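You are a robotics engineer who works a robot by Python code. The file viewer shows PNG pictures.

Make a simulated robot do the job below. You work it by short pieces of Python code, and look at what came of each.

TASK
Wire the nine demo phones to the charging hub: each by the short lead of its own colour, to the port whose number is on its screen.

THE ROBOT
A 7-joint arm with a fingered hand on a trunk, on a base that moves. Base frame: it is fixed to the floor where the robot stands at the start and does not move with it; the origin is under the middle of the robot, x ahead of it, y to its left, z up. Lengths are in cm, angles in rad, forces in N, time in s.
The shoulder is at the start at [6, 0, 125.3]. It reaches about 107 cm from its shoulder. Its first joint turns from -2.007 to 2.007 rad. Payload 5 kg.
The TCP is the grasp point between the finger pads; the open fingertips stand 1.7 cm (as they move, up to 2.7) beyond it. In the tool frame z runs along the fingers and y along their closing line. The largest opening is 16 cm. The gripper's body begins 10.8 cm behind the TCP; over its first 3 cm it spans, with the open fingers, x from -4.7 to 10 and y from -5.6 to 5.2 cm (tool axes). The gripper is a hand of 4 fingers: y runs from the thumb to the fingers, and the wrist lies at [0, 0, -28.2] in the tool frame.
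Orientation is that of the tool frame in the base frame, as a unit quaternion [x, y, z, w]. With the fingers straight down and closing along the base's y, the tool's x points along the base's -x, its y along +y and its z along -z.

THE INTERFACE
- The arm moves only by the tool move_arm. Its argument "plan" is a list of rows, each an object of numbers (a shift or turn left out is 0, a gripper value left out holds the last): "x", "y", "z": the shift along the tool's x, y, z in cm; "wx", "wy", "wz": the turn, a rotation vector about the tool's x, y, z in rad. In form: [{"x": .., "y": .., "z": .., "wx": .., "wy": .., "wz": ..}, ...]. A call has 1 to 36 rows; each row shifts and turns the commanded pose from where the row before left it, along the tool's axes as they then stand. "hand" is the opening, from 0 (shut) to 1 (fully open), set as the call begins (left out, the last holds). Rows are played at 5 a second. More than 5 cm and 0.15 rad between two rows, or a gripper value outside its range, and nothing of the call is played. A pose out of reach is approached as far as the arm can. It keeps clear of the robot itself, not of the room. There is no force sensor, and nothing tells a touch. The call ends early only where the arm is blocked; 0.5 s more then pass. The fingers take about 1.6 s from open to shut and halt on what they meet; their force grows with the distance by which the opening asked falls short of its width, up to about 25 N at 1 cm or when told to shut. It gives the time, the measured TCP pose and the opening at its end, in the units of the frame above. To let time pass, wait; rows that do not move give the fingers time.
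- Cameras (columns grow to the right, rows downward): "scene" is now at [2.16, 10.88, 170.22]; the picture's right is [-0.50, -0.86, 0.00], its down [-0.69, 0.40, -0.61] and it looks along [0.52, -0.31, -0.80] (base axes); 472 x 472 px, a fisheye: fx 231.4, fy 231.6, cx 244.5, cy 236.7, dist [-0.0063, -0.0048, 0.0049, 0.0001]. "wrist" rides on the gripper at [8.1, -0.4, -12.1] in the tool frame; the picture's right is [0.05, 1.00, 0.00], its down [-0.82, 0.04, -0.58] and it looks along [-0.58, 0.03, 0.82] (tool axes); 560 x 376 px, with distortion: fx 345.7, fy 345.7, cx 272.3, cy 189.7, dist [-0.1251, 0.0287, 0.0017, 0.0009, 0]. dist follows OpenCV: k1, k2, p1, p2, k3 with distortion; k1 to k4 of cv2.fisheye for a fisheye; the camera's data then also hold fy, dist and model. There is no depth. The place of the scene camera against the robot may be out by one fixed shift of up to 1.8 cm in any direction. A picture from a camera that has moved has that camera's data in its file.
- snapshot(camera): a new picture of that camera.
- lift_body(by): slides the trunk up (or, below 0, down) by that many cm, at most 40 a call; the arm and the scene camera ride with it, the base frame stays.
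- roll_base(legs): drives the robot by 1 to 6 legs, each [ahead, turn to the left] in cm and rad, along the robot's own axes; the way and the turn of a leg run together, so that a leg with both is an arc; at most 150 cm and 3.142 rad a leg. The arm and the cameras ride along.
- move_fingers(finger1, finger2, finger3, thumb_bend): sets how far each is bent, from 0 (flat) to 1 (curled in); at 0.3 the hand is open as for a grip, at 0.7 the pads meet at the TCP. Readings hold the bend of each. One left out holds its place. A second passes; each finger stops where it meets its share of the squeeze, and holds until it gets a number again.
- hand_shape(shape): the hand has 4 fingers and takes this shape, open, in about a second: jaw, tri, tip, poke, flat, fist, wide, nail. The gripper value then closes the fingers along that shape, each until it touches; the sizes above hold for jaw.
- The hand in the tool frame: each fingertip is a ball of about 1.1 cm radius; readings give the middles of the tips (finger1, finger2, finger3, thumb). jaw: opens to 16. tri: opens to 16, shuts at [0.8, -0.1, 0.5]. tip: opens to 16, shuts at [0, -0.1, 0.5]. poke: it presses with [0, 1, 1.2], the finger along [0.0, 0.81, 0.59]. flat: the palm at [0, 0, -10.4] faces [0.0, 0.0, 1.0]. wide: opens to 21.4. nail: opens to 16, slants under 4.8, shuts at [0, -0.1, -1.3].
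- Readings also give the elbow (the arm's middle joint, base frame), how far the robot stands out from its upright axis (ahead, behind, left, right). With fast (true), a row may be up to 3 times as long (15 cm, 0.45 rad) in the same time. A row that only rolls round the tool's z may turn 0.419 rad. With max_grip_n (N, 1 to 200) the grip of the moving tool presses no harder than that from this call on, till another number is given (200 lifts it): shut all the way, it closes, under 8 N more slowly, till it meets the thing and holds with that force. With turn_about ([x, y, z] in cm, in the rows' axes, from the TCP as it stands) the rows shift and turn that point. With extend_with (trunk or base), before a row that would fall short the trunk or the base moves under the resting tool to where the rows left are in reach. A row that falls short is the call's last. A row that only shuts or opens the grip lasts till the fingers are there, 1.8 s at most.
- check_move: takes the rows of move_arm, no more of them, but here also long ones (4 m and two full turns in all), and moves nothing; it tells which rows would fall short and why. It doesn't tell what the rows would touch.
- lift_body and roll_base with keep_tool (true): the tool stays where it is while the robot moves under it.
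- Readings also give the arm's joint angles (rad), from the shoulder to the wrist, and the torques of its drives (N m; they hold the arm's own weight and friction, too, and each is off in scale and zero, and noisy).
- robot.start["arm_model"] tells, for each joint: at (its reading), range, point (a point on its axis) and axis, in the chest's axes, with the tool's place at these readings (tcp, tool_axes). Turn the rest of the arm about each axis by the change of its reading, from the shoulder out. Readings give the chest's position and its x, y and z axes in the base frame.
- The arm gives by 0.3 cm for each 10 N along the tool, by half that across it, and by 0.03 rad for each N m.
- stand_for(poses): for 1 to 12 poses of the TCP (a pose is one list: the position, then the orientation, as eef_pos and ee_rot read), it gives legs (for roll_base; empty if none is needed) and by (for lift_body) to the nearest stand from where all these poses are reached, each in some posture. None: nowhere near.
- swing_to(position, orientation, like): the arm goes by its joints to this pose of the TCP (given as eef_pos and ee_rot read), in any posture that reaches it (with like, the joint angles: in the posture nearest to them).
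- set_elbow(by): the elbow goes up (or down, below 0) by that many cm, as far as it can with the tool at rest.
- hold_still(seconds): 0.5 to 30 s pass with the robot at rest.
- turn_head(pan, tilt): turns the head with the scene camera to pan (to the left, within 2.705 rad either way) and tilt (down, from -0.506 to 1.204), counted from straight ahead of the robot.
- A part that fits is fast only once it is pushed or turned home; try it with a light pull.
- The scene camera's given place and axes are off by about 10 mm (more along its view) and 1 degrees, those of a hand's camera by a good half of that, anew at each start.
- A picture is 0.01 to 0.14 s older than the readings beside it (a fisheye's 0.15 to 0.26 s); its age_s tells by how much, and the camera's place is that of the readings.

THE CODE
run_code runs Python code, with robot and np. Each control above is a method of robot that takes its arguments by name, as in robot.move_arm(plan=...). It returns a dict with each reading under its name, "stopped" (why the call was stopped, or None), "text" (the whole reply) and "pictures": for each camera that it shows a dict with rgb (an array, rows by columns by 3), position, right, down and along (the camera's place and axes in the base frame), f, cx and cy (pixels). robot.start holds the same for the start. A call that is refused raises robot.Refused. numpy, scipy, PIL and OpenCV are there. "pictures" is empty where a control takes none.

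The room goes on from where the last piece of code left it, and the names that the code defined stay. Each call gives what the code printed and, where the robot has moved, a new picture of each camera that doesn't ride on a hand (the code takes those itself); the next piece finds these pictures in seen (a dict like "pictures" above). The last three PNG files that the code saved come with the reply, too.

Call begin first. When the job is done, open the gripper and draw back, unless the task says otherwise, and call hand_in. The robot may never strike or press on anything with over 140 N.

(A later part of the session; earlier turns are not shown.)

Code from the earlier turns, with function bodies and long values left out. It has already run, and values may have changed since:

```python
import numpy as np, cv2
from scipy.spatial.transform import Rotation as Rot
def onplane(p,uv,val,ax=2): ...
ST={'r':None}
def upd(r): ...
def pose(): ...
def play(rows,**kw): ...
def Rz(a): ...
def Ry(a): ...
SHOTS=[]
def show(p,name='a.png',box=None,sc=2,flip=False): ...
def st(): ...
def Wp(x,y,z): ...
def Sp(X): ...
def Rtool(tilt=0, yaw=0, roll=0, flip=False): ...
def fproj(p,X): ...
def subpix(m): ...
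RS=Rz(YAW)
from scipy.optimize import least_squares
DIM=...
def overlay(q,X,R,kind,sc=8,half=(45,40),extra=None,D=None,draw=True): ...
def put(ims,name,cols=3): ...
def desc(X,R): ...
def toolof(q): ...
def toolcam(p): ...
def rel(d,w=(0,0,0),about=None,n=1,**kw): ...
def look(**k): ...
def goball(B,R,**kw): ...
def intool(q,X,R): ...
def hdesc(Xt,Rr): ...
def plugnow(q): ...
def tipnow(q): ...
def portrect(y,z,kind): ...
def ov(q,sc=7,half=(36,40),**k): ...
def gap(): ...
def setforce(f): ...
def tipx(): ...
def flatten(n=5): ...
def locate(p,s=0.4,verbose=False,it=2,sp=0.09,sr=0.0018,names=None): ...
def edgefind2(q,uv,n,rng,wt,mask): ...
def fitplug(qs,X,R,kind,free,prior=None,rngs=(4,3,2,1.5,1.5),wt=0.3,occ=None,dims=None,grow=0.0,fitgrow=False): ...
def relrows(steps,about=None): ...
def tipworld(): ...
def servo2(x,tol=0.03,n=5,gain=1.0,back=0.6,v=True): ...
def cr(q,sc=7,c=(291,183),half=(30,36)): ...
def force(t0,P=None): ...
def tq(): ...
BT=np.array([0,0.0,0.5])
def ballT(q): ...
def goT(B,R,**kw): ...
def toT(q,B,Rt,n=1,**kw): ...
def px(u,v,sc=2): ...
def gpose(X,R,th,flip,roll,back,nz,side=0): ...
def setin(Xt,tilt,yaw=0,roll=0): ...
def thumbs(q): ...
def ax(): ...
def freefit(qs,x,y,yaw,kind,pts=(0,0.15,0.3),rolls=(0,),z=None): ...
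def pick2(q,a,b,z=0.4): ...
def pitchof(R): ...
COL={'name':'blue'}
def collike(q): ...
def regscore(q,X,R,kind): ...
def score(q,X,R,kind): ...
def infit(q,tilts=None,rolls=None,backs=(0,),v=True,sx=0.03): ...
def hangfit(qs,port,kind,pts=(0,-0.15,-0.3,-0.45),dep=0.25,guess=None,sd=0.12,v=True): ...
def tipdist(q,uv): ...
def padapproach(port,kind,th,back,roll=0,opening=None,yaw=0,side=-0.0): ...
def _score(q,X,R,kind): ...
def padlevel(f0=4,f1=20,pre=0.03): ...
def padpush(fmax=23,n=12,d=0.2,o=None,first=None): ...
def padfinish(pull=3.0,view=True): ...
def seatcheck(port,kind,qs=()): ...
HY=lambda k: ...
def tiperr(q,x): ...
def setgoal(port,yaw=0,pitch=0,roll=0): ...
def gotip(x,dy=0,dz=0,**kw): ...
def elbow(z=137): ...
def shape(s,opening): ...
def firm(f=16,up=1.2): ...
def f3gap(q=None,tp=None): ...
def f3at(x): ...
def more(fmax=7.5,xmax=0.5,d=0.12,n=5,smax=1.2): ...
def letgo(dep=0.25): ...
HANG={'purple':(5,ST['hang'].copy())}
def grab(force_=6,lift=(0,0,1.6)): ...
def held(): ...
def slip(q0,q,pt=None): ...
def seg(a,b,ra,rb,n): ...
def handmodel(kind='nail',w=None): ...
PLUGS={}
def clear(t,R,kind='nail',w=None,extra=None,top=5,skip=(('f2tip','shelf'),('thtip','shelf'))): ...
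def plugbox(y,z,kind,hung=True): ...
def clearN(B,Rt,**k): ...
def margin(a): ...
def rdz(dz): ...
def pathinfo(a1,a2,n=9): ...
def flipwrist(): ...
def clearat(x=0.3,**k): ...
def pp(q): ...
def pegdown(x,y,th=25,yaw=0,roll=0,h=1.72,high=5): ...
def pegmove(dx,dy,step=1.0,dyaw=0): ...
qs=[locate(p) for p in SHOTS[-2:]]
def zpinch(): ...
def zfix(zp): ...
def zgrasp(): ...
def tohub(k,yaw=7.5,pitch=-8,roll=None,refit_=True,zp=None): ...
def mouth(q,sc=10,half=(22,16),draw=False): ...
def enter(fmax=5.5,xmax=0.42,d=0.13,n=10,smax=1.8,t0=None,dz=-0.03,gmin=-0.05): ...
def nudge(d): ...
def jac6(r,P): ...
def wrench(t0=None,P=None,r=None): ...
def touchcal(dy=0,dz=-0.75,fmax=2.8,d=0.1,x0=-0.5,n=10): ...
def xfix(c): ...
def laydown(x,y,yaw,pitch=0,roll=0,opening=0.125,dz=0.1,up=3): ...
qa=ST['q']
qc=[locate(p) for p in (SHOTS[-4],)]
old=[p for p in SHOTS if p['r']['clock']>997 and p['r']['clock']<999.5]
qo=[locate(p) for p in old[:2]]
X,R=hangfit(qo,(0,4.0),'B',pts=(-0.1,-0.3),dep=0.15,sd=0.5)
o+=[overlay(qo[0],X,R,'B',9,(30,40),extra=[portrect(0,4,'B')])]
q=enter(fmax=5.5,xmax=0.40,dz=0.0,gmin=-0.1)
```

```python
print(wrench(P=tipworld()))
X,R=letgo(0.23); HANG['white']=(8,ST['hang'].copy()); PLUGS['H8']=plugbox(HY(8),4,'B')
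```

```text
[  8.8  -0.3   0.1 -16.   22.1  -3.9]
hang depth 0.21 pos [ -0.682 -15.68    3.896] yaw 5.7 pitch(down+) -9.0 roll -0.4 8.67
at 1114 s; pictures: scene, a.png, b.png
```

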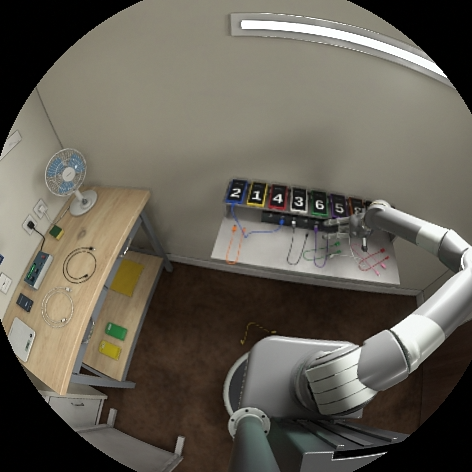

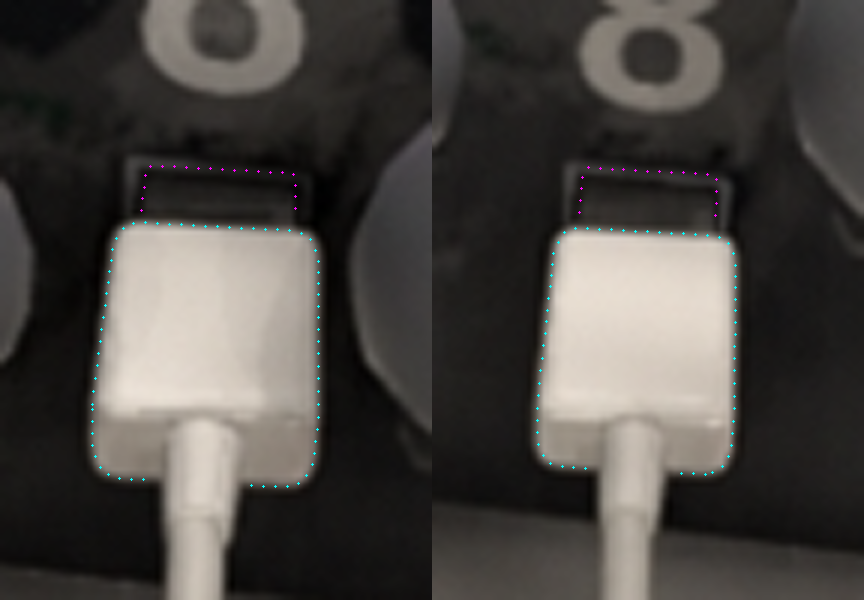

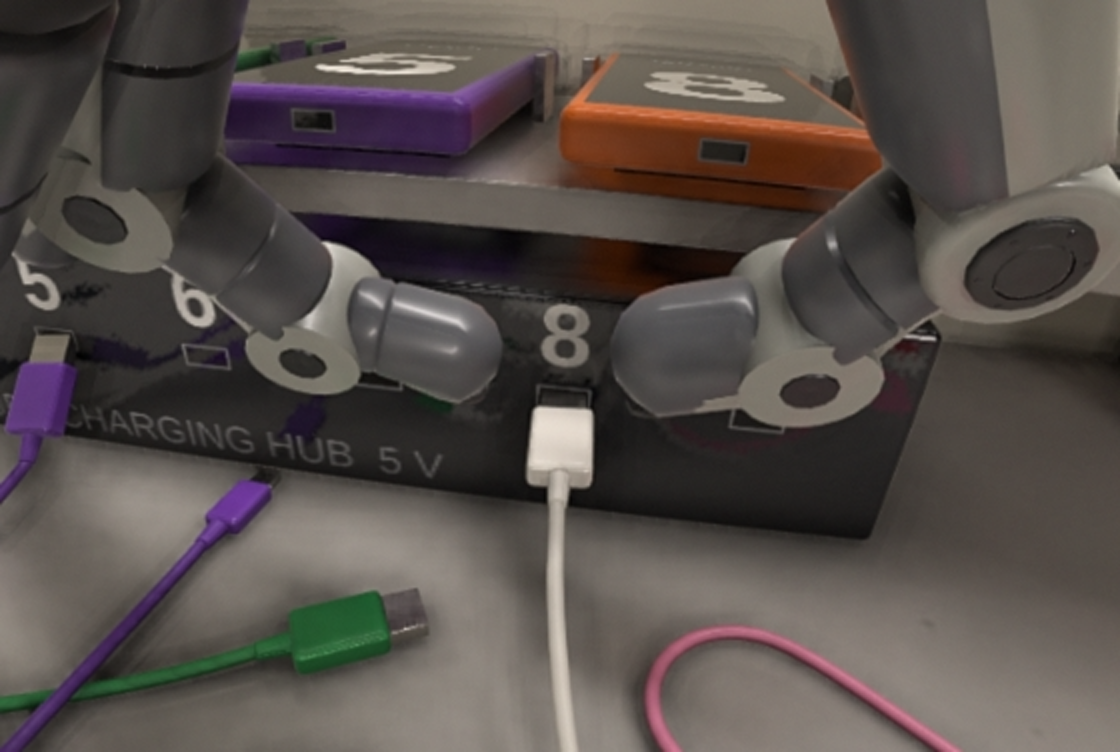

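```python
rel((-3,0,5),n=2); goball(Wp(-10,-8,24),Rtool(np.radians(25),np.radians(20),0)); st()
upd(robot.lift_body(by=-26,keep_tool=True)); st()
flipwrist(); st()
```

```text
{'clock': 1116.7, 'eef_pos': [70.71, -24.98, 108.81], 'gripper_width': 2.05, 'bend': [0.02, 0.7, 0.01, 0.55], 'joint angles': [1.354, 0.99, 1.454, 2.026, 2.189, -0.955, 2.119], 'elbow': [23.7, -40.8, 145.43]}
{'clock': 1120.9, 'eef_pos': [70.71, -24.91, 108.97], 'gripper_width': 2.05, 'bend': [0.02, 0.7, 0.01, 0.55], 'joint angles': [1.424, 0.773, 1.808, 1.637, 2.805, -1.489, 2.042], 'elbow': [21.24, -35.05, 127.33]}
before [ 1.337  0.548  1.88   1.934  1.813 -1.253  1.977]
[[ -2.   2.   0.  -5. -10. -12. -11.]
 [ -2.   7.  18.  26.  26.  18.   6.]
 [ 32.  41.  44.  40.  31.  23.  21.]
 [ -3.   1.   3.   2.  -2.  -7. -10.]
 [ 22.  29.  36.  37.  28.  22.  19.]]
after [1.482, 0.361, 1.874, 1.937, -1.813, 1.011, -1.772]
{'clock': 1130.5, 'eef_pos': [78.49, -19.76, 117.44], 'gripper_width': 2.05, 'bend': [0.02, 0.7, 0.01, 0.55], 'joint angles': [1.482, 0.361, 1.874, 1.937, -1.813, 1.011, -1.772], 'elbow': [19.7, -21.66, 135.36]}
at 1130 s; pictures: scene
```

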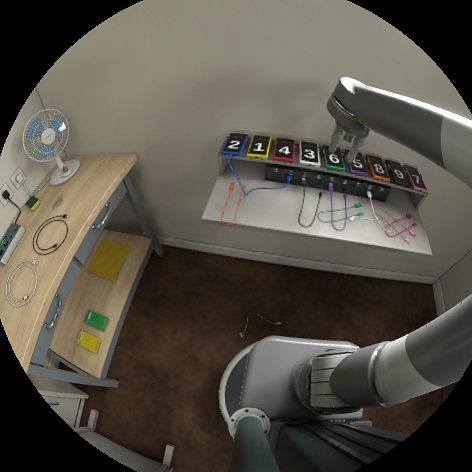

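```python
goT(Wp(-10,0,15),Rtool(np.radians(25),0,0)); shape('tip',0.16); elbow(132); st()
COL['name']='purple'
goT(Wp(-6.5,-1,9),Rtool(np.radians(35),0,np.radians(2))); q1=look(); goT(Wp(-6.5,1.5,8),Rtool(np.radians(42),np.radians(6),np.radians(3))); q2=look(); st()
best=None
for yw in (0.1,0.25):
  for pt in (-0.4,-0.55,-0.7):
    R0=RS@Rz(yw)@Ry(pt); X0=Wp(0.0,0,3.95)-R0[:,0]*0.91
    Xn,Rn,_,e=fitplug([q1,q2],X0,R0,'B',[0.3,0.3,0.3,0.3,0.4,0.4],rngs=(7,5,3,2,1.5)); s=np.mean([score(k,Xn,Rn,'B') for k in (q1,q2)])
    if best is None or s>best[2]: best=(Xn,Rn,s)
X,R,s=best; print(desc(X,R),Sp(X+R[:,0]*0.91),s); put([overlay(k,X,R,'B',7,(40,45)) for k in (q1,q2)],'a.png'); show(q2,'b.png',flip=True)
```

```text
{'clock': 1137.0, 'eef_pos': [71.13, -17.09, 100.56], 'gripper_width': 2.57, 'bend': [0.03, 0.65, 0.01, 0.63], 'joint angles': [1.321, 0.648, 1.721, 1.899, -1.265, 1.229, -1.23], 'elbow': [23.16, -31.13, 129.85]}
{'clock': 1138.6, 'eef_pos': [74.75, -16.02, 93.45], 'gripper_width': 2.63, 'bend': [0.02, 0.64, 0.02, 0.63], 'joint angles': [1.36, 0.73, 1.602, 2.171, -1.634, 0.674, -0.71], 'elbow': [22.86, -34.11, 127.59]}
pos [-0.684 -0.127  3.46 ] yaw 9.5 pitch(down+) -42.1 roll -5.9 [-0.018 -0.016  4.07 ] 5.664524291394642
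at 1139 s; pictures: scene, a.png, b.png
```

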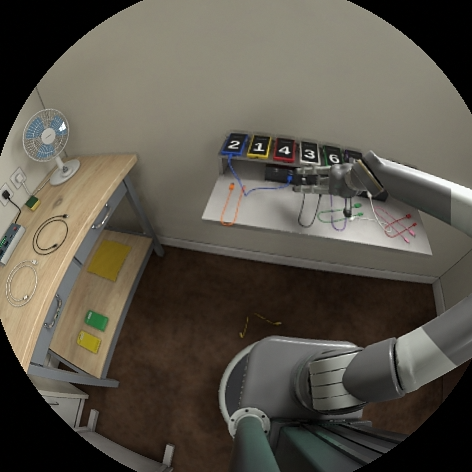

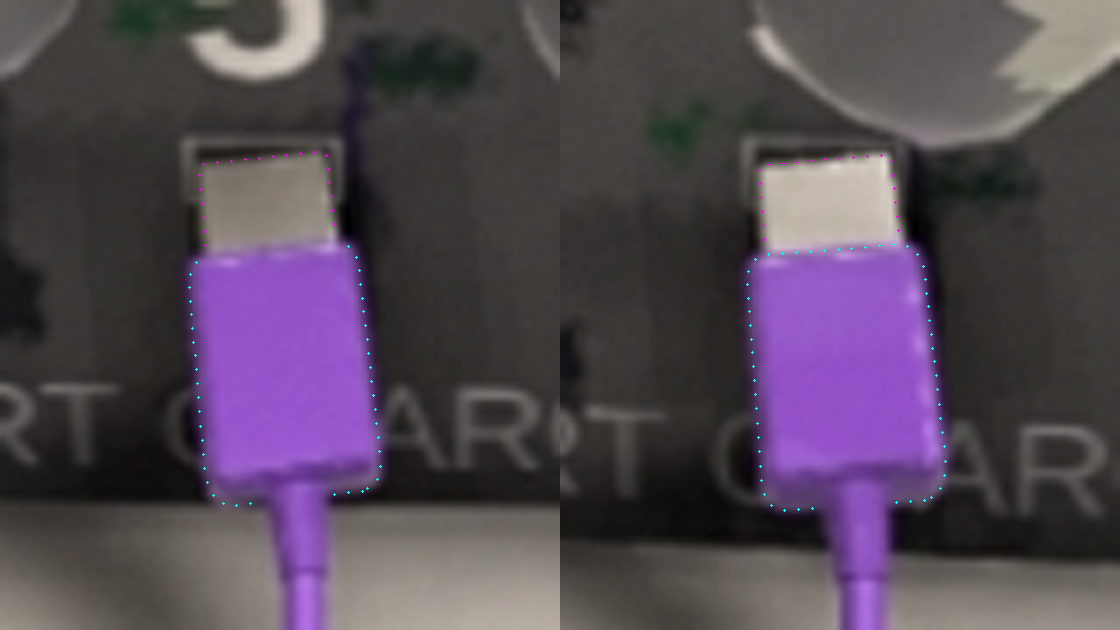

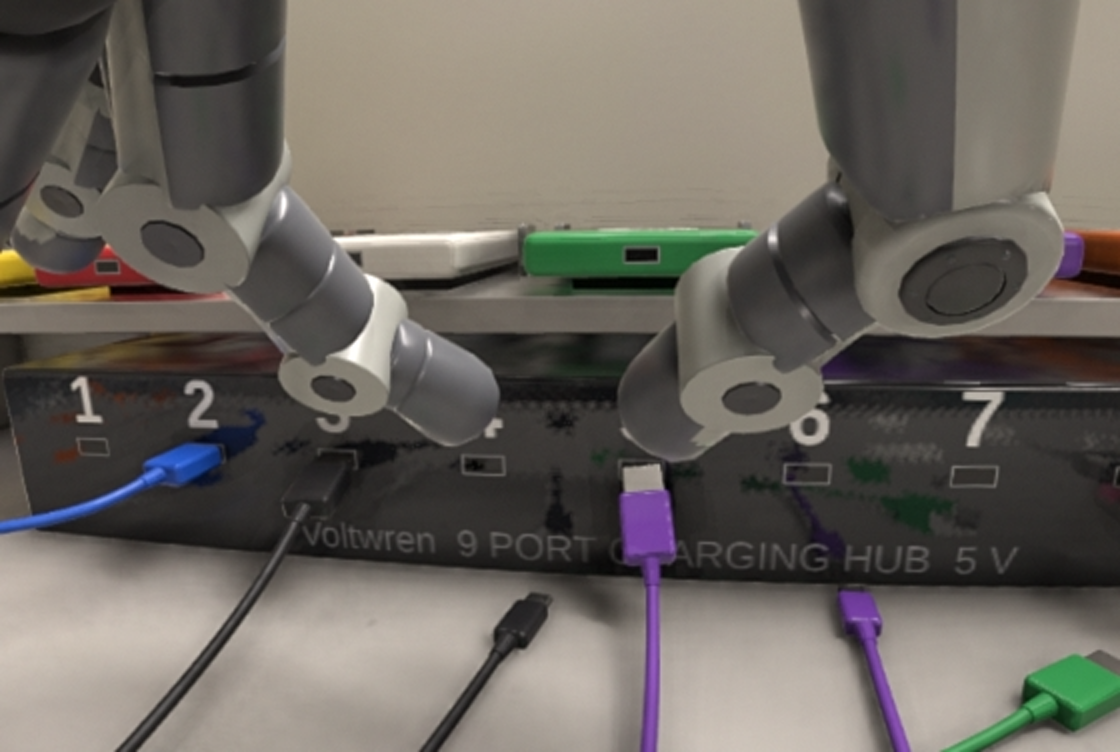

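```python
PUR=(X,R); COL['name']='black'; ST['hang']=HANG['black'][1].copy()
del PLUGS['H3']; PLUGS['H2r']=((-3.4,15.3,3.65),(-2.3,15.9,4.3))
for th,rl in ((45,2.5),(50,2.5),(55,3),(45,5),(40,4)):
    Rt=Rtool(np.radians(th),0,np.radians(rl))
    print(th,rl,clear(Wp(-2.15,10.25,3.25)-Rt@BT,Rt,'tip',2.6,top=4),clear(Wp(-2.0,10.4,4)-Rt@BT,Rt,'tip',1.5,top=3))
goT(Wp(-7,10.4,9),Rtool(np.radians(42),0,np.radians(2.5))); q1=look(); goT(Wp(-6,9,7.5),Rtool(np.radians(45),0,np.radians(2.5))); q2=look(); st()
X,R=hangfit([q1,q2],(HY(3),4.0),'B',pts=(-0.2,-0.35,-0.5),dep=0.2,sd=0.1)
put([overlay(k,X,R,'B',7,(36,45),draw=d) for k,d in ((q1,1),(q2,1),(q2,0))],'a.png')
```

```text
45 2.5 [(-0.25, 'f2', 'H2r'), (-0.25, 'f2tip', 'H2r'), (-0.11, 'f2', 'H2'), (-0.11, 'f2tip', 'H2')] [(0.3, 'f2', 'H2'), (0.3, 'f2tip', 'H2'), (0.44, 'f2', 'H2r')]
50 2.5 [(-0.29, 'f2', 'H2r'), (-0.29, 'f2tip', 'H2r'), (-0.04, 'f2', 'H2'), (-0.04, 'f2tip', 'H2')] [(0.29, 'f2', 'H2'), (0.29, 'f2tip', 'H2'), (0.36, 'f2', 'H2r')]
55 3 [(-0.29, 'f2', 'H2r'), (-0.29, 'f2tip', 'H2r'), (0.03, 'f2tip', 'H2'), (0.05, 'f2', 'H2')] [(0.3, 'f2', 'H2'), (0.3, 'f2tip', 'H2'), (0.31, 'f2', 'H2r')]
45 5 [(-0.11, 'f2', 'H2r'), (-0.11, 'f2tip', 'H2r'), (-0.02, 'f2', 'H2'), (-0.02, 'f2tip', 'H2')] [(0.43, 'f2tip', 'H2'), (0.44, 'f2', 'H2'), (0.6, 'f2', 'H2r')]
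40 4 [(-0.11, 'f2', 'H2'), (-0.11, 'f2', 'H2r'), (-0.11, 'f2tip', 'H2'), (-0.11, 'f2tip', 'H2r')] [(0.4, 'f2', 'H2'), (0.4, 'f2tip', 'H2'), (0.51, 'f3', 'upper')]
{'clock': 1140.4, 'eef_pos': [76.17, -8.33, 92.82], 'gripper_width': 2.63, 'bend': [0.02, 0.64, 0.02, 0.63], 'joint angles': [1.091, 0.595, 1.492, 2.192, -1.873, 0.747, -0.234], 'elbow': [28.21, -28.13, 130.54]}
hang depth 0.18 pos [-0.699 10.344  3.796] yaw 4.5 pitch(down+) -14.2 roll -1.9 3.26
at 1140 s; pictures: scene, a.png
```

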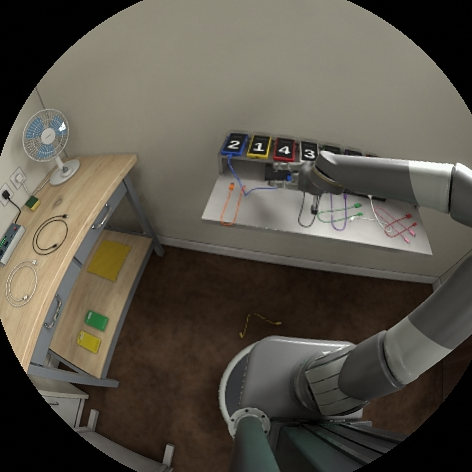

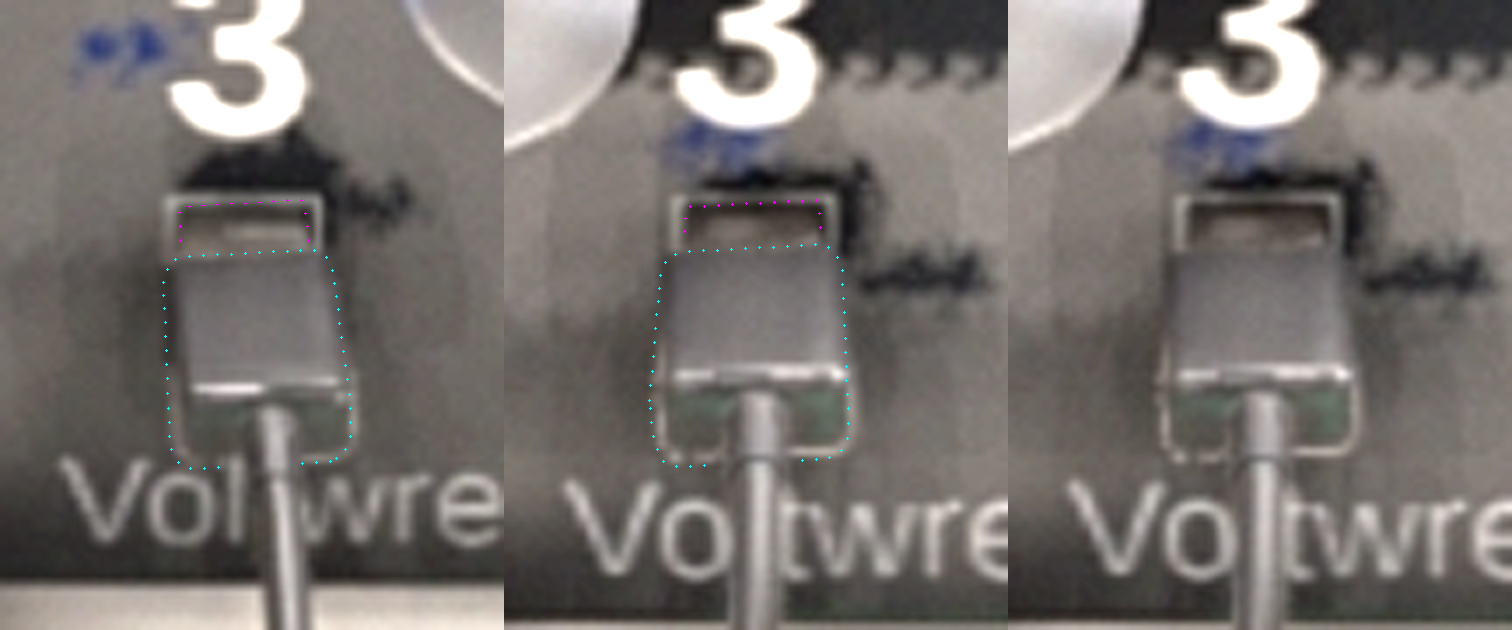

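```python
c=toolcam(q2); print(ST['r']['fingertips'])
for nm,uv,xf in (('f2 distal',(333,388),1.15),('f2 distal edge',(280,375),1.15),('f2 mid',(171,241),1.2),('th distal',(751,397),1.3),('th distal edge',(823,388),1.3),('th mid',(963,282),1.35)):
    print(nm,onplane(c,px(*uv),xf,ax=0)[0].round(2))
for th,yw,rl,w in ((48,4,2,2.2),(48,4,0,2.2),(42,4,2,2.2),(55,4,2,2.2),(48,2,3,2.2)):
    Rt=Rtool(np.radians(th),np.radians(yw),np.radians(rl))
    print(th,yw,rl,clear(Wp(-2.25,10.22,3.4)-Rt@BT,Rt,'tip',w,top=4))
print((RS.T@Rtool(0.8,0,0.1)).round(2))
```

```text
[[3.0, 12.36, -1.48], [-0.01, 2.35, 0.56], [-3.01, 12.17, -1.25], [0.02, -2.6, 0.33]]
f2 distal [ 1.15  4.28 -1.28]
f2 distal edge [ 1.15  5.21 -1.65]
f2 mid [ 1.2   5.7  -5.17]
th distal [ 1.3  -3.55 -1.8 ]
th distal edge [ 1.3  -4.76 -2.17]
th mid [ 1.35 -5.99 -5.07]
48 4 2 [(0.12, 'f2', 'H2r'), (0.12, 'f2tip', 'H2r'), (0.4, 'f2tip', 'H2'), (0.41, 'f2', 'H2')]
48 4 0 [(0.04, 'f2', 'H2r'), (0.04, 'f2tip', 'H2r'), (0.37, 'f2', 'H2'), (0.37, 'f2tip', 'H2')]
42 4 2 [(0.12, 'f2', 'H2r'), (0.12, 'f2tip', 'H2r'), (0.33, 'f2', 'H2'), (0.33, 'f2tip', 'H2')]
55 4 2 [(0.13, 'f2', 'H2r'), (0.13, 'f2tip', 'H2r'), (0.46, 'f2tip', 'H2'), (0.51, 'f2', 'H2')]
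48 2 3 [(0.08, 'f2', 'H2r'), (0.08, 'f2tip', 'H2r'), (0.29, 'f2', 'H2'), (0.29, 'f2tip', 'H2')]
[[-0.7   0.    0.72]
 [ 0.07  1.    0.07]
 [-0.71  0.1  -0.69]]
at 1140 s; pictures: none, as the robot has not moved
```

```python
src='''
def padto(X,R,port,kind,th=50,back=1.6,yaw=3,roll=1,opening=None,start=4):
    G=ST['G']=dict(kind=kind,port=port,back=back,th=th); Rt=Rtool(np.radians(th),np.radians(yaw),np.radians(roll))
    opening=opening or (0.14 if kind=='B' else 0.115); shape('tip',opening); B=X-R[:,0]*back; ft=ST['r']['fingertips']; B=B-Rt[:,1]*((ft[1][1]+ft[3][1])/2+0.12)
    print(clear(B-Rt@BT,Rt,'tip',opening*16,top=4))
    goT(B-Rt[:,2]*start,Rt); q1=look(); toT(q1,B-Rt[:,2]*1.2,Rt,n=3); q2=look(); t0=tq(); toT(q2,B,Rt,n=2); q=look(); d=(B-ballT(q)[0])@RS
    if abs(d).max()>0.12: toT(q,B-RS@d*0.3,Rt); q=look(); d=(B-ballT(q)[0])@RS
    print('pads at',Sp(ballT(q)[0]),'err',d.round(2),'lm',q['nlm'],'F',force(t0).round(1),ST['r']['joint angles'])
    put([overlay(k,X,R,kind,6,(48,42)) for k in (q1,q)],'a.png'); show(q,'b.png',flip=True); G['B']=B; G['X'],G['R']=X,R
def padlevel(f0=4,f1=20,pre=0.03,yaw=0.5,roll=0):
    G=ST['G']; port=G['port']; ST['t0']=t0=tq(); z=(0,0,0)
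    play([{}],hand=0.0,max_grip_n=f0); w0=ST['r']['gripper_width']; q=look(); b,Rc=ballT(q); b=Sp(b); o=[cr(q,6,(281,183),(34,40))]
    piv=np.array([0.1,port[0]-0.03,port[1]]); v=b-piv; L=np.linalg.norm(v)-pre; steps=[]; p=b
    w=RS.T@Rot.from_matrix(Rtool(np.radians(G['th']),np.radians(yaw),np.radians(roll))@Rc.T).as_rotvec()
    n=max(2,int(np.ceil(np.linalg.norm(v[1:])/0.25)))
    for i in range(1,n+1):
        yz=v[1:]*(1-i/n); p1=piv+np.array([-np.sqrt(L*L-yz@yz),*yz]); steps.append((p1-p,w/n)); p=p1
    play(relrows(steps,about=pose()[0]+pose()[1]@BT)); q=look(); d=p-Sp(ballT(q)[0]); o.append(cr(q,6,(281,183),(34,40)))
    if abs(d[1:]).max()>0.1: rel((0,d[1]*0.6,d[2]*0.6))
    setforce(f1); w1=ST['r']['gripper_width']; flatten(3); q=look(); o.append(cr(q,6,(281,183),(34,40)))
    print('shut',b,w0,'level',Sp(ballT(q)[0]),w1,'F',force(t0).round(1),ST['r']['bend']); return o
'''
open('lib16.py','w').write(src); exec(src)
padto(X,R,(HY(3),4.0),'B',th=50,back=1.6,yaw=3.5,roll=1)
```

```text
[(-0.11, 'f2', 'H2r'), (-0.11, 'f2tip', 'H2r'), (0.24, 'f2tip', 'H2'), (0.32, 'f2', 'H2')]
pads at [-2.208 10.306  3.489] err [-0.05  0.08 -0.08] lm 10 F [-2.2 -0.3  1.8] [0.909, 0.696, 1.297, 2.173, -2.243, 0.773, -0.024]
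at 1144 s; pictures: scene, a.png, b.png
```

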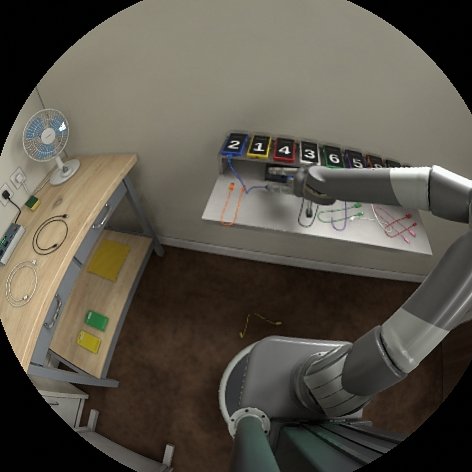

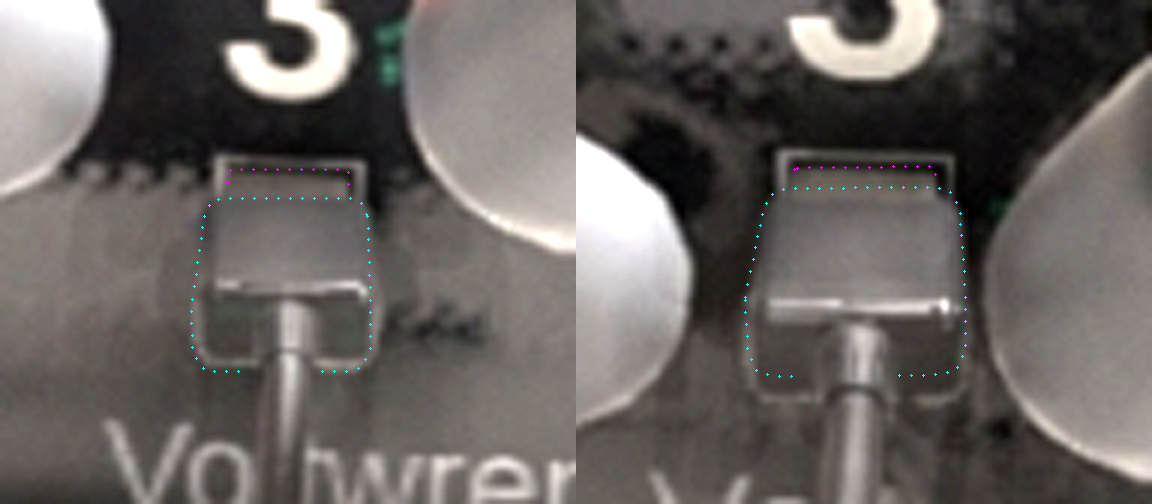

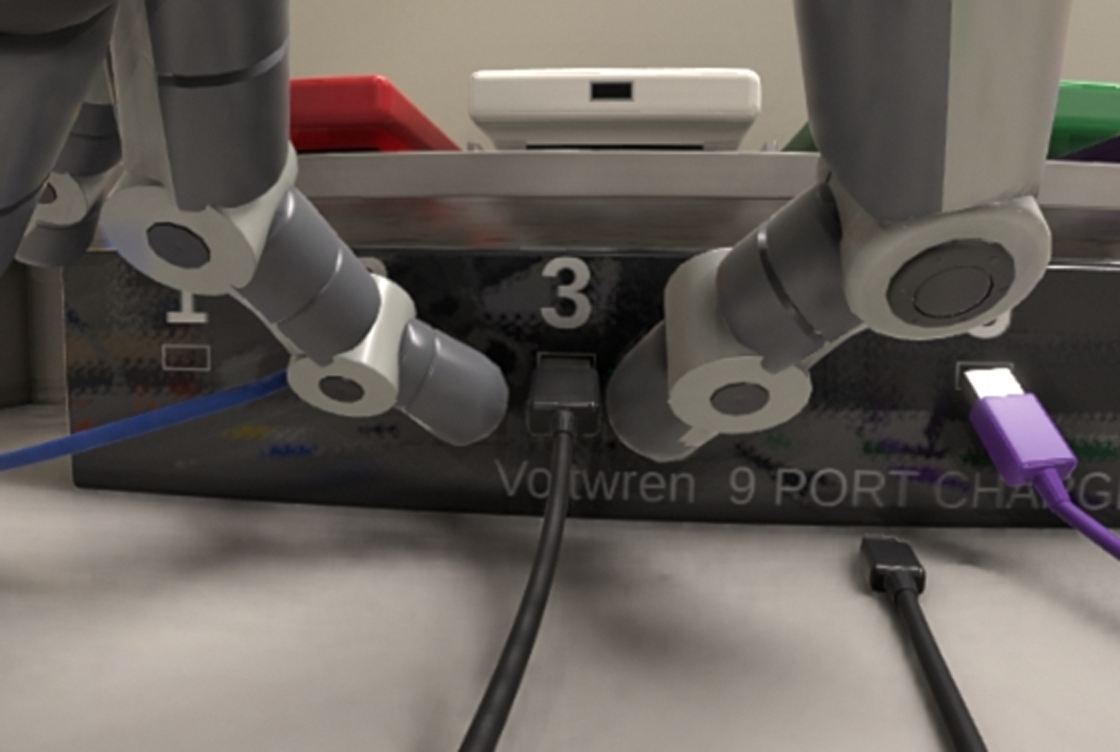

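```python
rel((0,0,-0.17)); q=look(); print(Sp(ballT(q)[0]))
o=padlevel(); put(o,'a.png'); show(ST['q'],'b.png',flip=True)
```

```text
[-2.221 10.417  3.375]
shut [-2.231 10.399  3.376] 1.14 level [-2.282 10.228  3.988] 1.12 F [ 0.7  0.1 -0.1] [0.01, 0.67, 0.02, 0.67]
at 1149 s; pictures: scene, a.png, b.png
```

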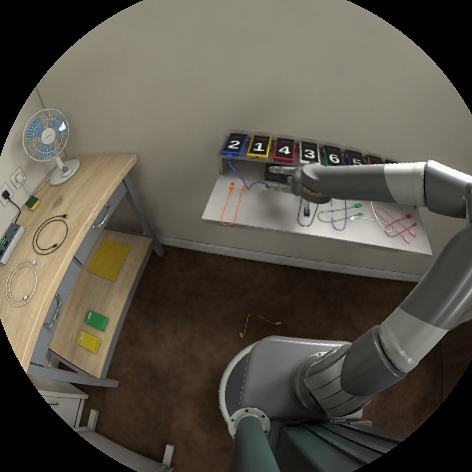

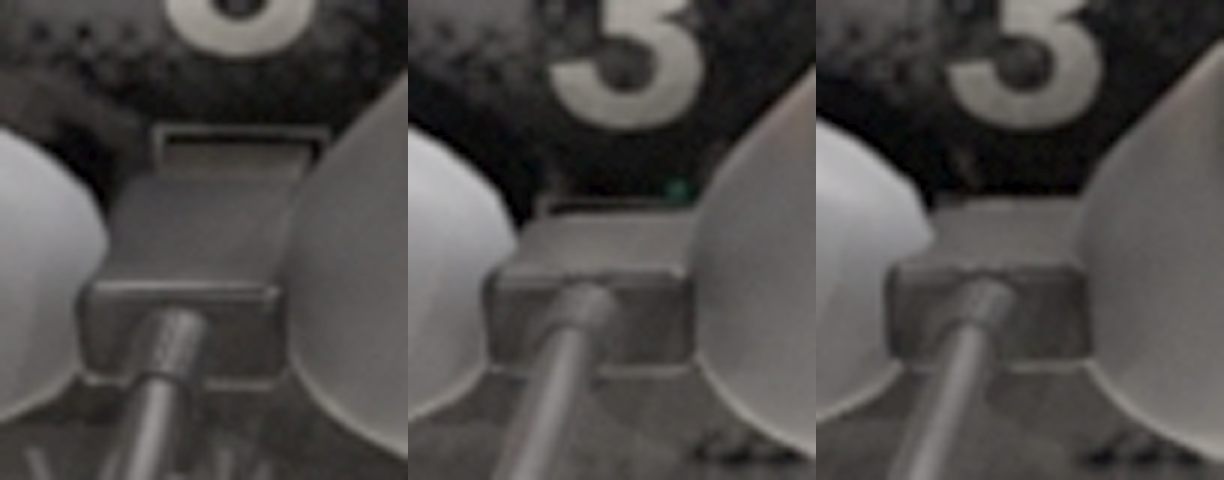

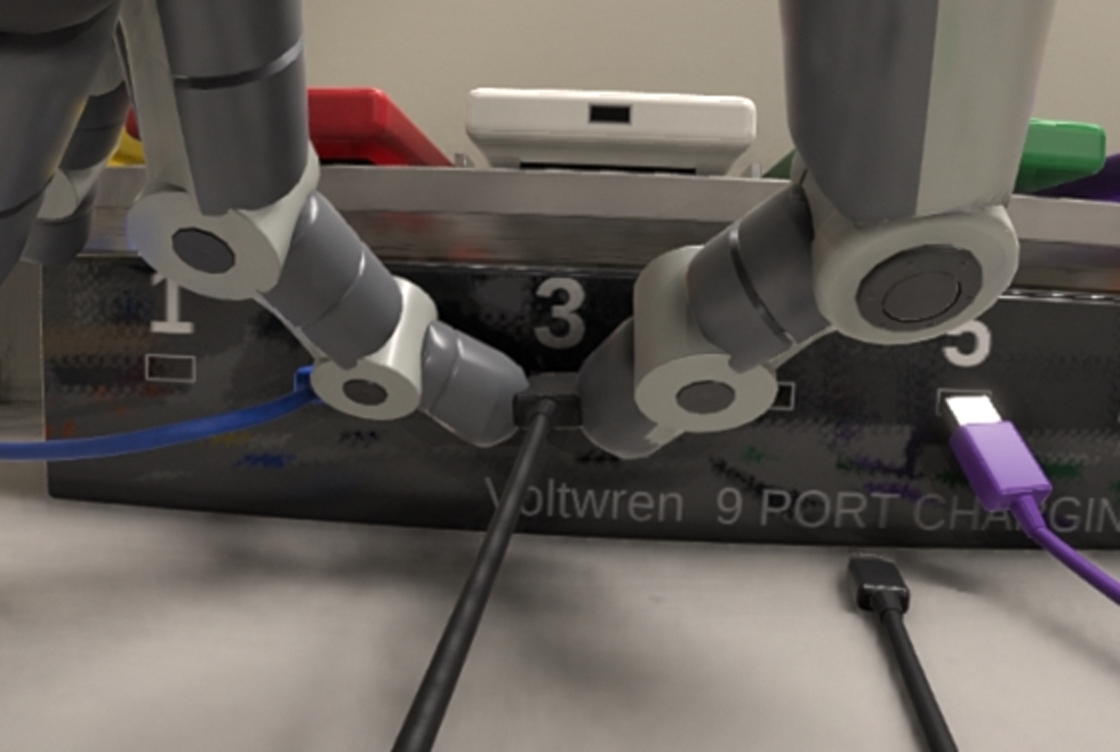

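```python
print(ST['r']['fingertips'],gap())
o=padpush(fmax=9.5,d=0.15,n=7); put(o[-4:],'a.png',cols=4)
```

```text
[[3.03, 12.48, -1.43], [0.06, 1.59, 0.58], [-2.99, 12.4, -1.54], [0.0, -1.57, 0.29]] 0.86
 push lm 11 [-2.201 10.342  3.927] F [3.5 0.8 0.1]
 push lm 11 [-2.153 10.393  3.983] F [4.  1.5 0.8]
 push lm 12 [-2.068 10.396  3.917] F [5.4 1.2 1.5]
 push lm 12 [-2.006 10.411  3.988] F [9.5 1.5 0.4]
 push lm 12 [-1.956 10.395  4.038] F [10.   0.4  1.5]
at 1151 s; pictures: scene, a.png
```

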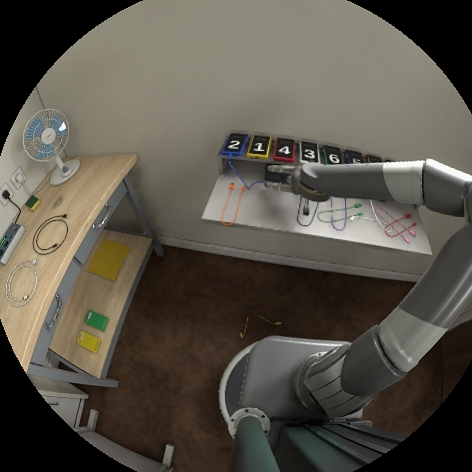

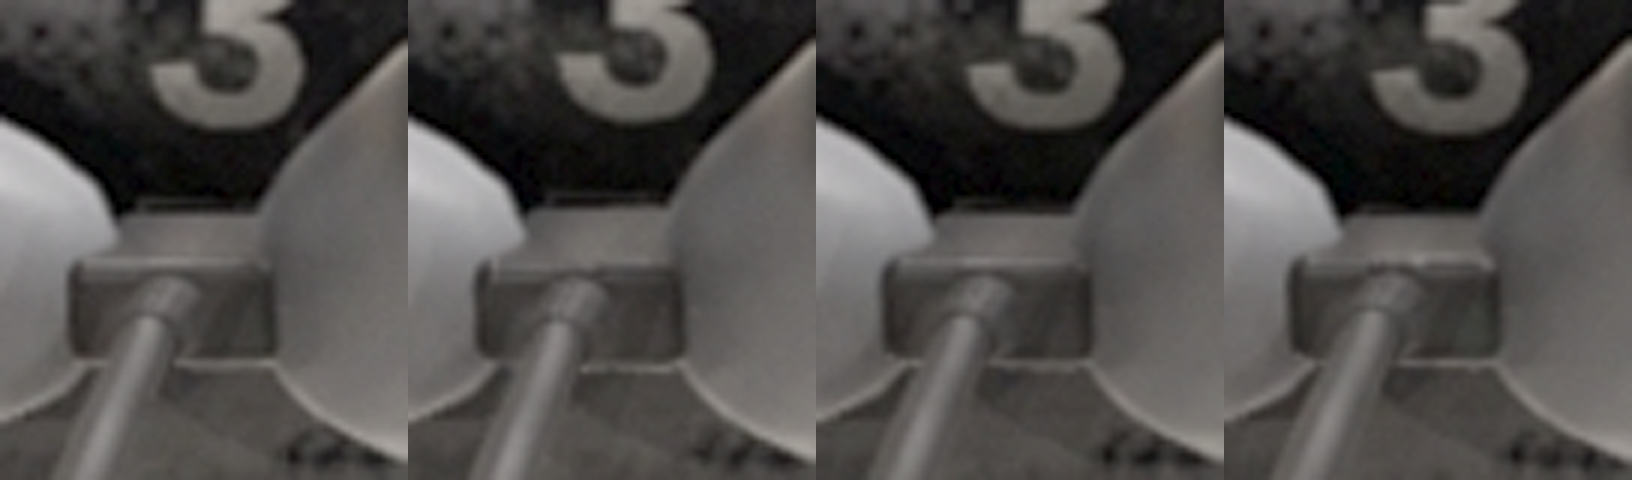

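```python
src='''
def pslip(q0,q):
    """shift (cm, shelf y and z) of the pad-held plug's rear face between two pictures"""
    G=ST['G']; c=G.get('rc',(285,171)); w,h,m=(17,10,8) if G['kind']=='B' else (12,8,8)
    f=lambda k:cv2.resize(k.astype(np.float32),None,fx=4,fy=4,interpolation=cv2.INTER_CUBIC)
    a=f(q0['rgb'][c[1]-h:c[1]+h,c[0]-w:c[0]+w]); b=f(q['rgb'][c[1]-h-m:c[1]+h+m,c[0]-w-m:c[0]+w+m])
    s=subpix(cv2.matchTemplate(b,a,cv2.TM_CCOEFF_NORMED))
    return np.array([9,9,0.]) if s is None else np.array([s[0]/4,s[1]/4,s[2]])
def pcr(q): return cr(q,6,(281,183),(34,40))
def padout(d=0.2,n=9,xout=-3.0):
    G=ST['G']; t0=ST['t0']; o=[pcr(ST['q'])]; q0=ST['q']; F=force(t0); log=[]
    for i in range(n):
        rel((-d,np.clip(-F[1]/50,-0.06,0.06),np.clip(-F[2]/50,-0.06,0.06))); q=look(); F=force(t0); b=Sp(ballT(q)[0]); log.append((b,F,q)); print(' out lm',q['nlm'],b,'F',F.round(1),'slip',pslip(q0,q).round(1)); o.append(pcr(q))
        if b[0]<xout: break
    G['log']=log; return o
'''
open('lib16.py','a').write(src); exec(src)
rel((-0.25,-0.08,-0.03)); q=look(); print(Sp(ballT(q)[0]),force(ST['t0']).round(1))
o=padout(); put([o[0]]+o[-7:],'a.png',cols=4)
```

```text
[-1.97  10.382  4.088] [ 6.  -0.8  1.8]
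 out lm 12 [-2.007 10.372  4.039] F [ 0.7 -0.5  1.8] slip [-0.1 -0.2  1. ]
 out lm 12 [-2.074 10.371  4.018] F [-3.  -1.1  1.7] slip [-0.4 -0.3  0.9]
 out lm 11 [-2.386 10.443  4.044] F [-0.5 -0.6  0.5] slip [-1.  -0.7  0.9]
 out lm 11 [-2.656 10.357  3.963] F [ 0.4 -0.2 -0.2] slip [-0.8 -0.8  0.9]
 out lm 12 [-2.849 10.295  3.935] F [ 1.   0.  -0.3] slip [-0.9 -0.8  0.9]
 out lm 12 [-2.982 10.26   3.998] F [ 0.9  0.1 -1. ] slip [-0.9 -0.8  0.9]
 out lm 12 [-3.205 10.324  3.987] F [ 1.6 -0.2 -1.1] slip [-0.9 -0.7  0.9]
at 1155 s; pictures: scene, a.png
```

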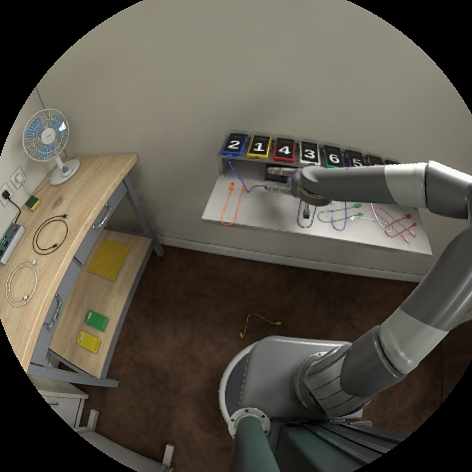

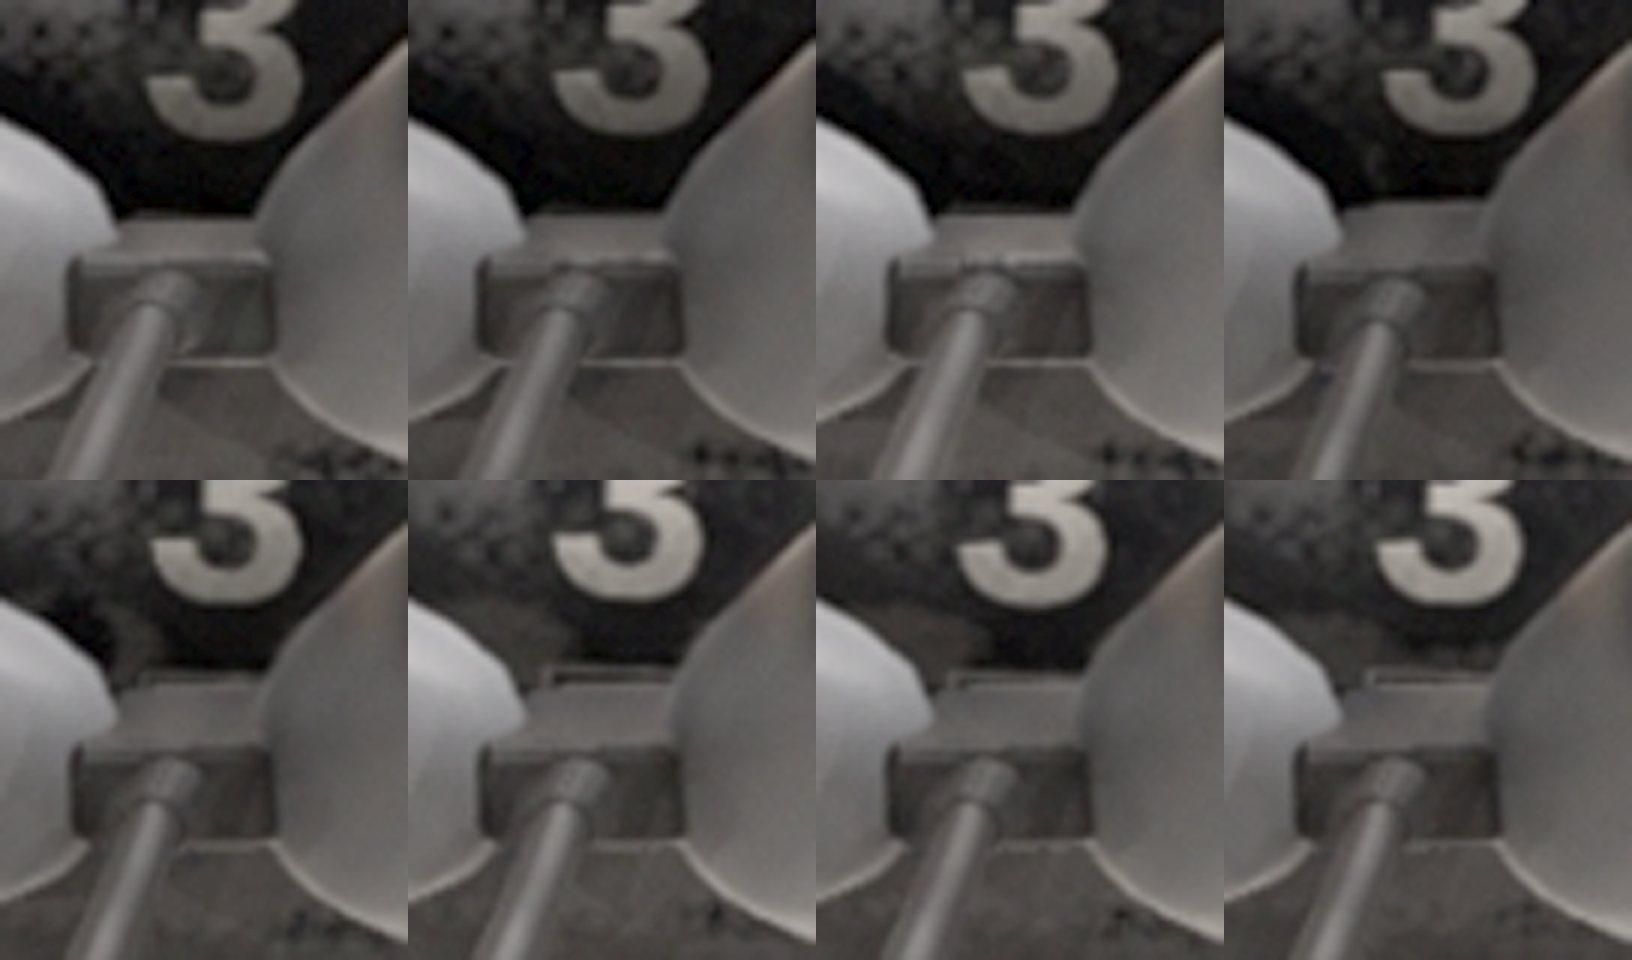

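```python
src='''
def padfit(q,v=True,free=(0.01,0.15,0.15,0.12,0.2,0.2),pts=(0,-0.07,0.07),yws=(0,-0.06,0.06),update=True):
    """pose of the pad-held plug from its outline, rear face edges included"""
    G=ST['G']; k=G['kind']; D=DIM[k]; X,R=plugnow(q); t,Rt=toolof(q); c=t+Rt@BT; best=None
    for pt in pts:
        for yw in yws:
            R2=R@Rz(yw)@Ry(pt); X2=c+R2@R.T@(X-c)
            Xn,Rn,s=padfit1(q,X2,R2,D,free)
            if best is None or s>best[2]: best=(Xn,Rn,s)
    Xt,Rr=intool(q,*best[:2])
    if update: G['Xt'],G['Rr']=Xt,Rr
    if v: print('  padfit',hdesc(Xt,Rr),'tip in tool',(Xt+Rr[:,0]*D['l']).round(2),round(best[2],2))
    return best
def rearpts(q,X,R,D):
    """samples on the rear face's rim and on the front top edge, with their outward normals"""
    L,W,H,r=D['L'],D['W'],D['H'],0.05; P=[]; N=[]; wt=[]
    for y in np.linspace(-W/2+0.15,W/2-0.15,14):
        if abs(y)>0.33: P.append((-L+0.04,y,-H/2)); N.append((0,0,-1)); wt.append(1)
        P.append((-0.06,y,H/2)); N.append((0,0,1)); wt.append(1)
        if abs(y)>0.25: P.append((-L+0.035,y,H/2-0.035)); N.append((0,0,1)); wt.append(0.6)
    for z in np.linspace(-H/2+0.13,H/2-0.13,7):
        for s in(1,-1): P.append((-L+0.06,s*W/2,z)); N.append((0,s,0)); wt.append(1)
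    for x in np.linspace(-L+0.2,-0.15,10):
        for s in(1,-1): P.append((x,s*(W/2-0.03),H/2-0.03)); N.append((0,s*0.5,0.87)); wt.append(0.7)
    P=np.array(P); N=np.array(N,float); uv=fproj(q,X+P@R.T); n=fproj(q,X+(P+0.01*N)@R.T)-uv
    side=np.abs(N[:,1])==0.5; tg=fproj(q,X+(P+[0.01,0,0])@R.T)-uv; m=np.c_[-tg[:,1],tg[:,0]]; m*=np.sign((m*n).sum(1))[:,None]; n[side]=m[side]
    n/=np.linalg.norm(n,axis=1)[:,None]
    t,Rt=toolof(q); ft=q['r']['fingertips']; o=q['position']; d=X+P@R.T-o; Ld=np.linalg.norm(d,axis=1); d/=Ld[:,None]; w=np.array(wt,float)
    for c,rad in((ft[1],1.06),(ft[3],1.23)):
        c=t+Rt@np.array([0,c[1]+0.06,c[2]]); s=d@(c-o); mm=np.linalg.norm(o+d*s[:,None]-c,axis=1); w*=~((mm<rad)&(s-np.sqrt(np.maximum(rad*rad-mm*mm,0))<Ld-0.05))
    return P,uv,n,w
def padfit1(q,X0,R0,D,free):
    sg=np.array(free); x=np.zeros(6); un=lambda x:(X0+R0@x[:3],R0@Rot.from_rotvec(x[3:]).as_matrix())
    for rng in (3,2,1.5,1.5):
        P,uv,n,w0=rearpts(q,*un(x),D); off,w=edgefind2(q,uv,n,rng,1.0 if COL['name'] in('black','white') else 0.5,False); w=np.sqrt(w)*w0; tg=uv+off[:,None]*n; c=max(0.4,rng/3.5)
        def f(x):
            X,R=un(x); return np.r_[rob(((fproj(q,X+P@R.T)-tg)*n).sum(1)/c)*w*c/0.4,x/sg*3]
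        r=least_squares(f,x,x_scale=0.05); x=r.x
    X,R=un(x); P,uv,n,w0=rearpts(q,X,R,D); off,w=edgefind2(q,uv,n,1.5,1.0,False)
    return X,R,float((np.sqrt(w)*w0*np.exp(-off**2/0.5)).sum()/(w0.sum()+10))
def pov(q,sc=9,half=(32,32),draw=True):
    G=ST['G']; X,R=plugnow(q); c=np.array([283,178]); im=cv2.resize(q['rgb'][c[1]-half[1]:c[1]+half[1],c[0]-half[0]:c[0]+half[0]],None,fx=sc,fy=sc,interpolation=cv2.INTER_CUBIC)
    im=np.clip(im*min(3,max(1,170/np.percentile(im.max(2),85))),0,255).astype(np.uint8); T=lambda u:tuple(int(v) for v in (u-(c-half)+0.5)*sc-0.5)
    if draw:
        P,uv,n,w=rearpts(q,X,R,DIM[G['kind']])
        for u,k in zip(uv,w):
            if k>0: cv2.circle(im,T(u),2,(0,255,255),-1)
        for u in fproj(q,portrect(*G['port'],G['kind'])): cv2.circle(im,T(u),2,(0,255,0),-1)
    return np.ascontiguousarray(im[::-1,::-1])
'''
open('lib16.py','a').write(src); exec(src)
G=ST['G']; b,F,qa=G['log'][0]; G['Xt'],G['Rr']=intool(qa,Wp(0.36-0.91,10.4,4.0),RS); print(hdesc(G['Xt'],G['Rr']))
o=[]
for k in (qa,G['log'][3][2],G['log'][-1][2]):
    padfit(k); print(desc(*plugnow(k)),Sp(tipnow(k)[0]),Sp(ballT(k)[0])); o.append(pov(k))
put(o,'a.png')
```

```text
in tool [-0.912  0.014  1.638] tilt 49.8 yaw -0.6 roll 0.1
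  padfit in tool [-0.876 -0.037  1.666] tilt 49.6 yaw -8.3 roll -2.6 tip in tool [-1.46 -0.17  2.35] 0.6
pos [-0.551 10.349  3.954] yaw -7.7 pitch(down+) -0.2 roll -2.7 [ 0.351 10.227  3.957] [-2.007 10.372  4.039]
  padfit in tool [-0.964 -0.099  1.594] tilt 45.9 yaw -10.0 roll -4.8 tip in tool [-1.59 -0.26  2.24] 0.53
pos [-1.198 10.273  3.998] yaw -9.4 pitch(down+) -4.0 roll -4.2 [-0.303 10.125  4.062] [-2.656 10.357  3.963]
  padfit in tool [-0.959 -0.081  1.602] tilt 46.3 yaw -9.5 roll -4.4 tip in tool [-1.58 -0.23  2.25] 0.58
pos [-1.744 10.258  4.015] yaw -9.0 pitch(down+) -3.7 roll -4.0 [-0.847 10.117  4.074] [-3.205 10.324  3.987]
at 1155 s; pictures: a.png
```

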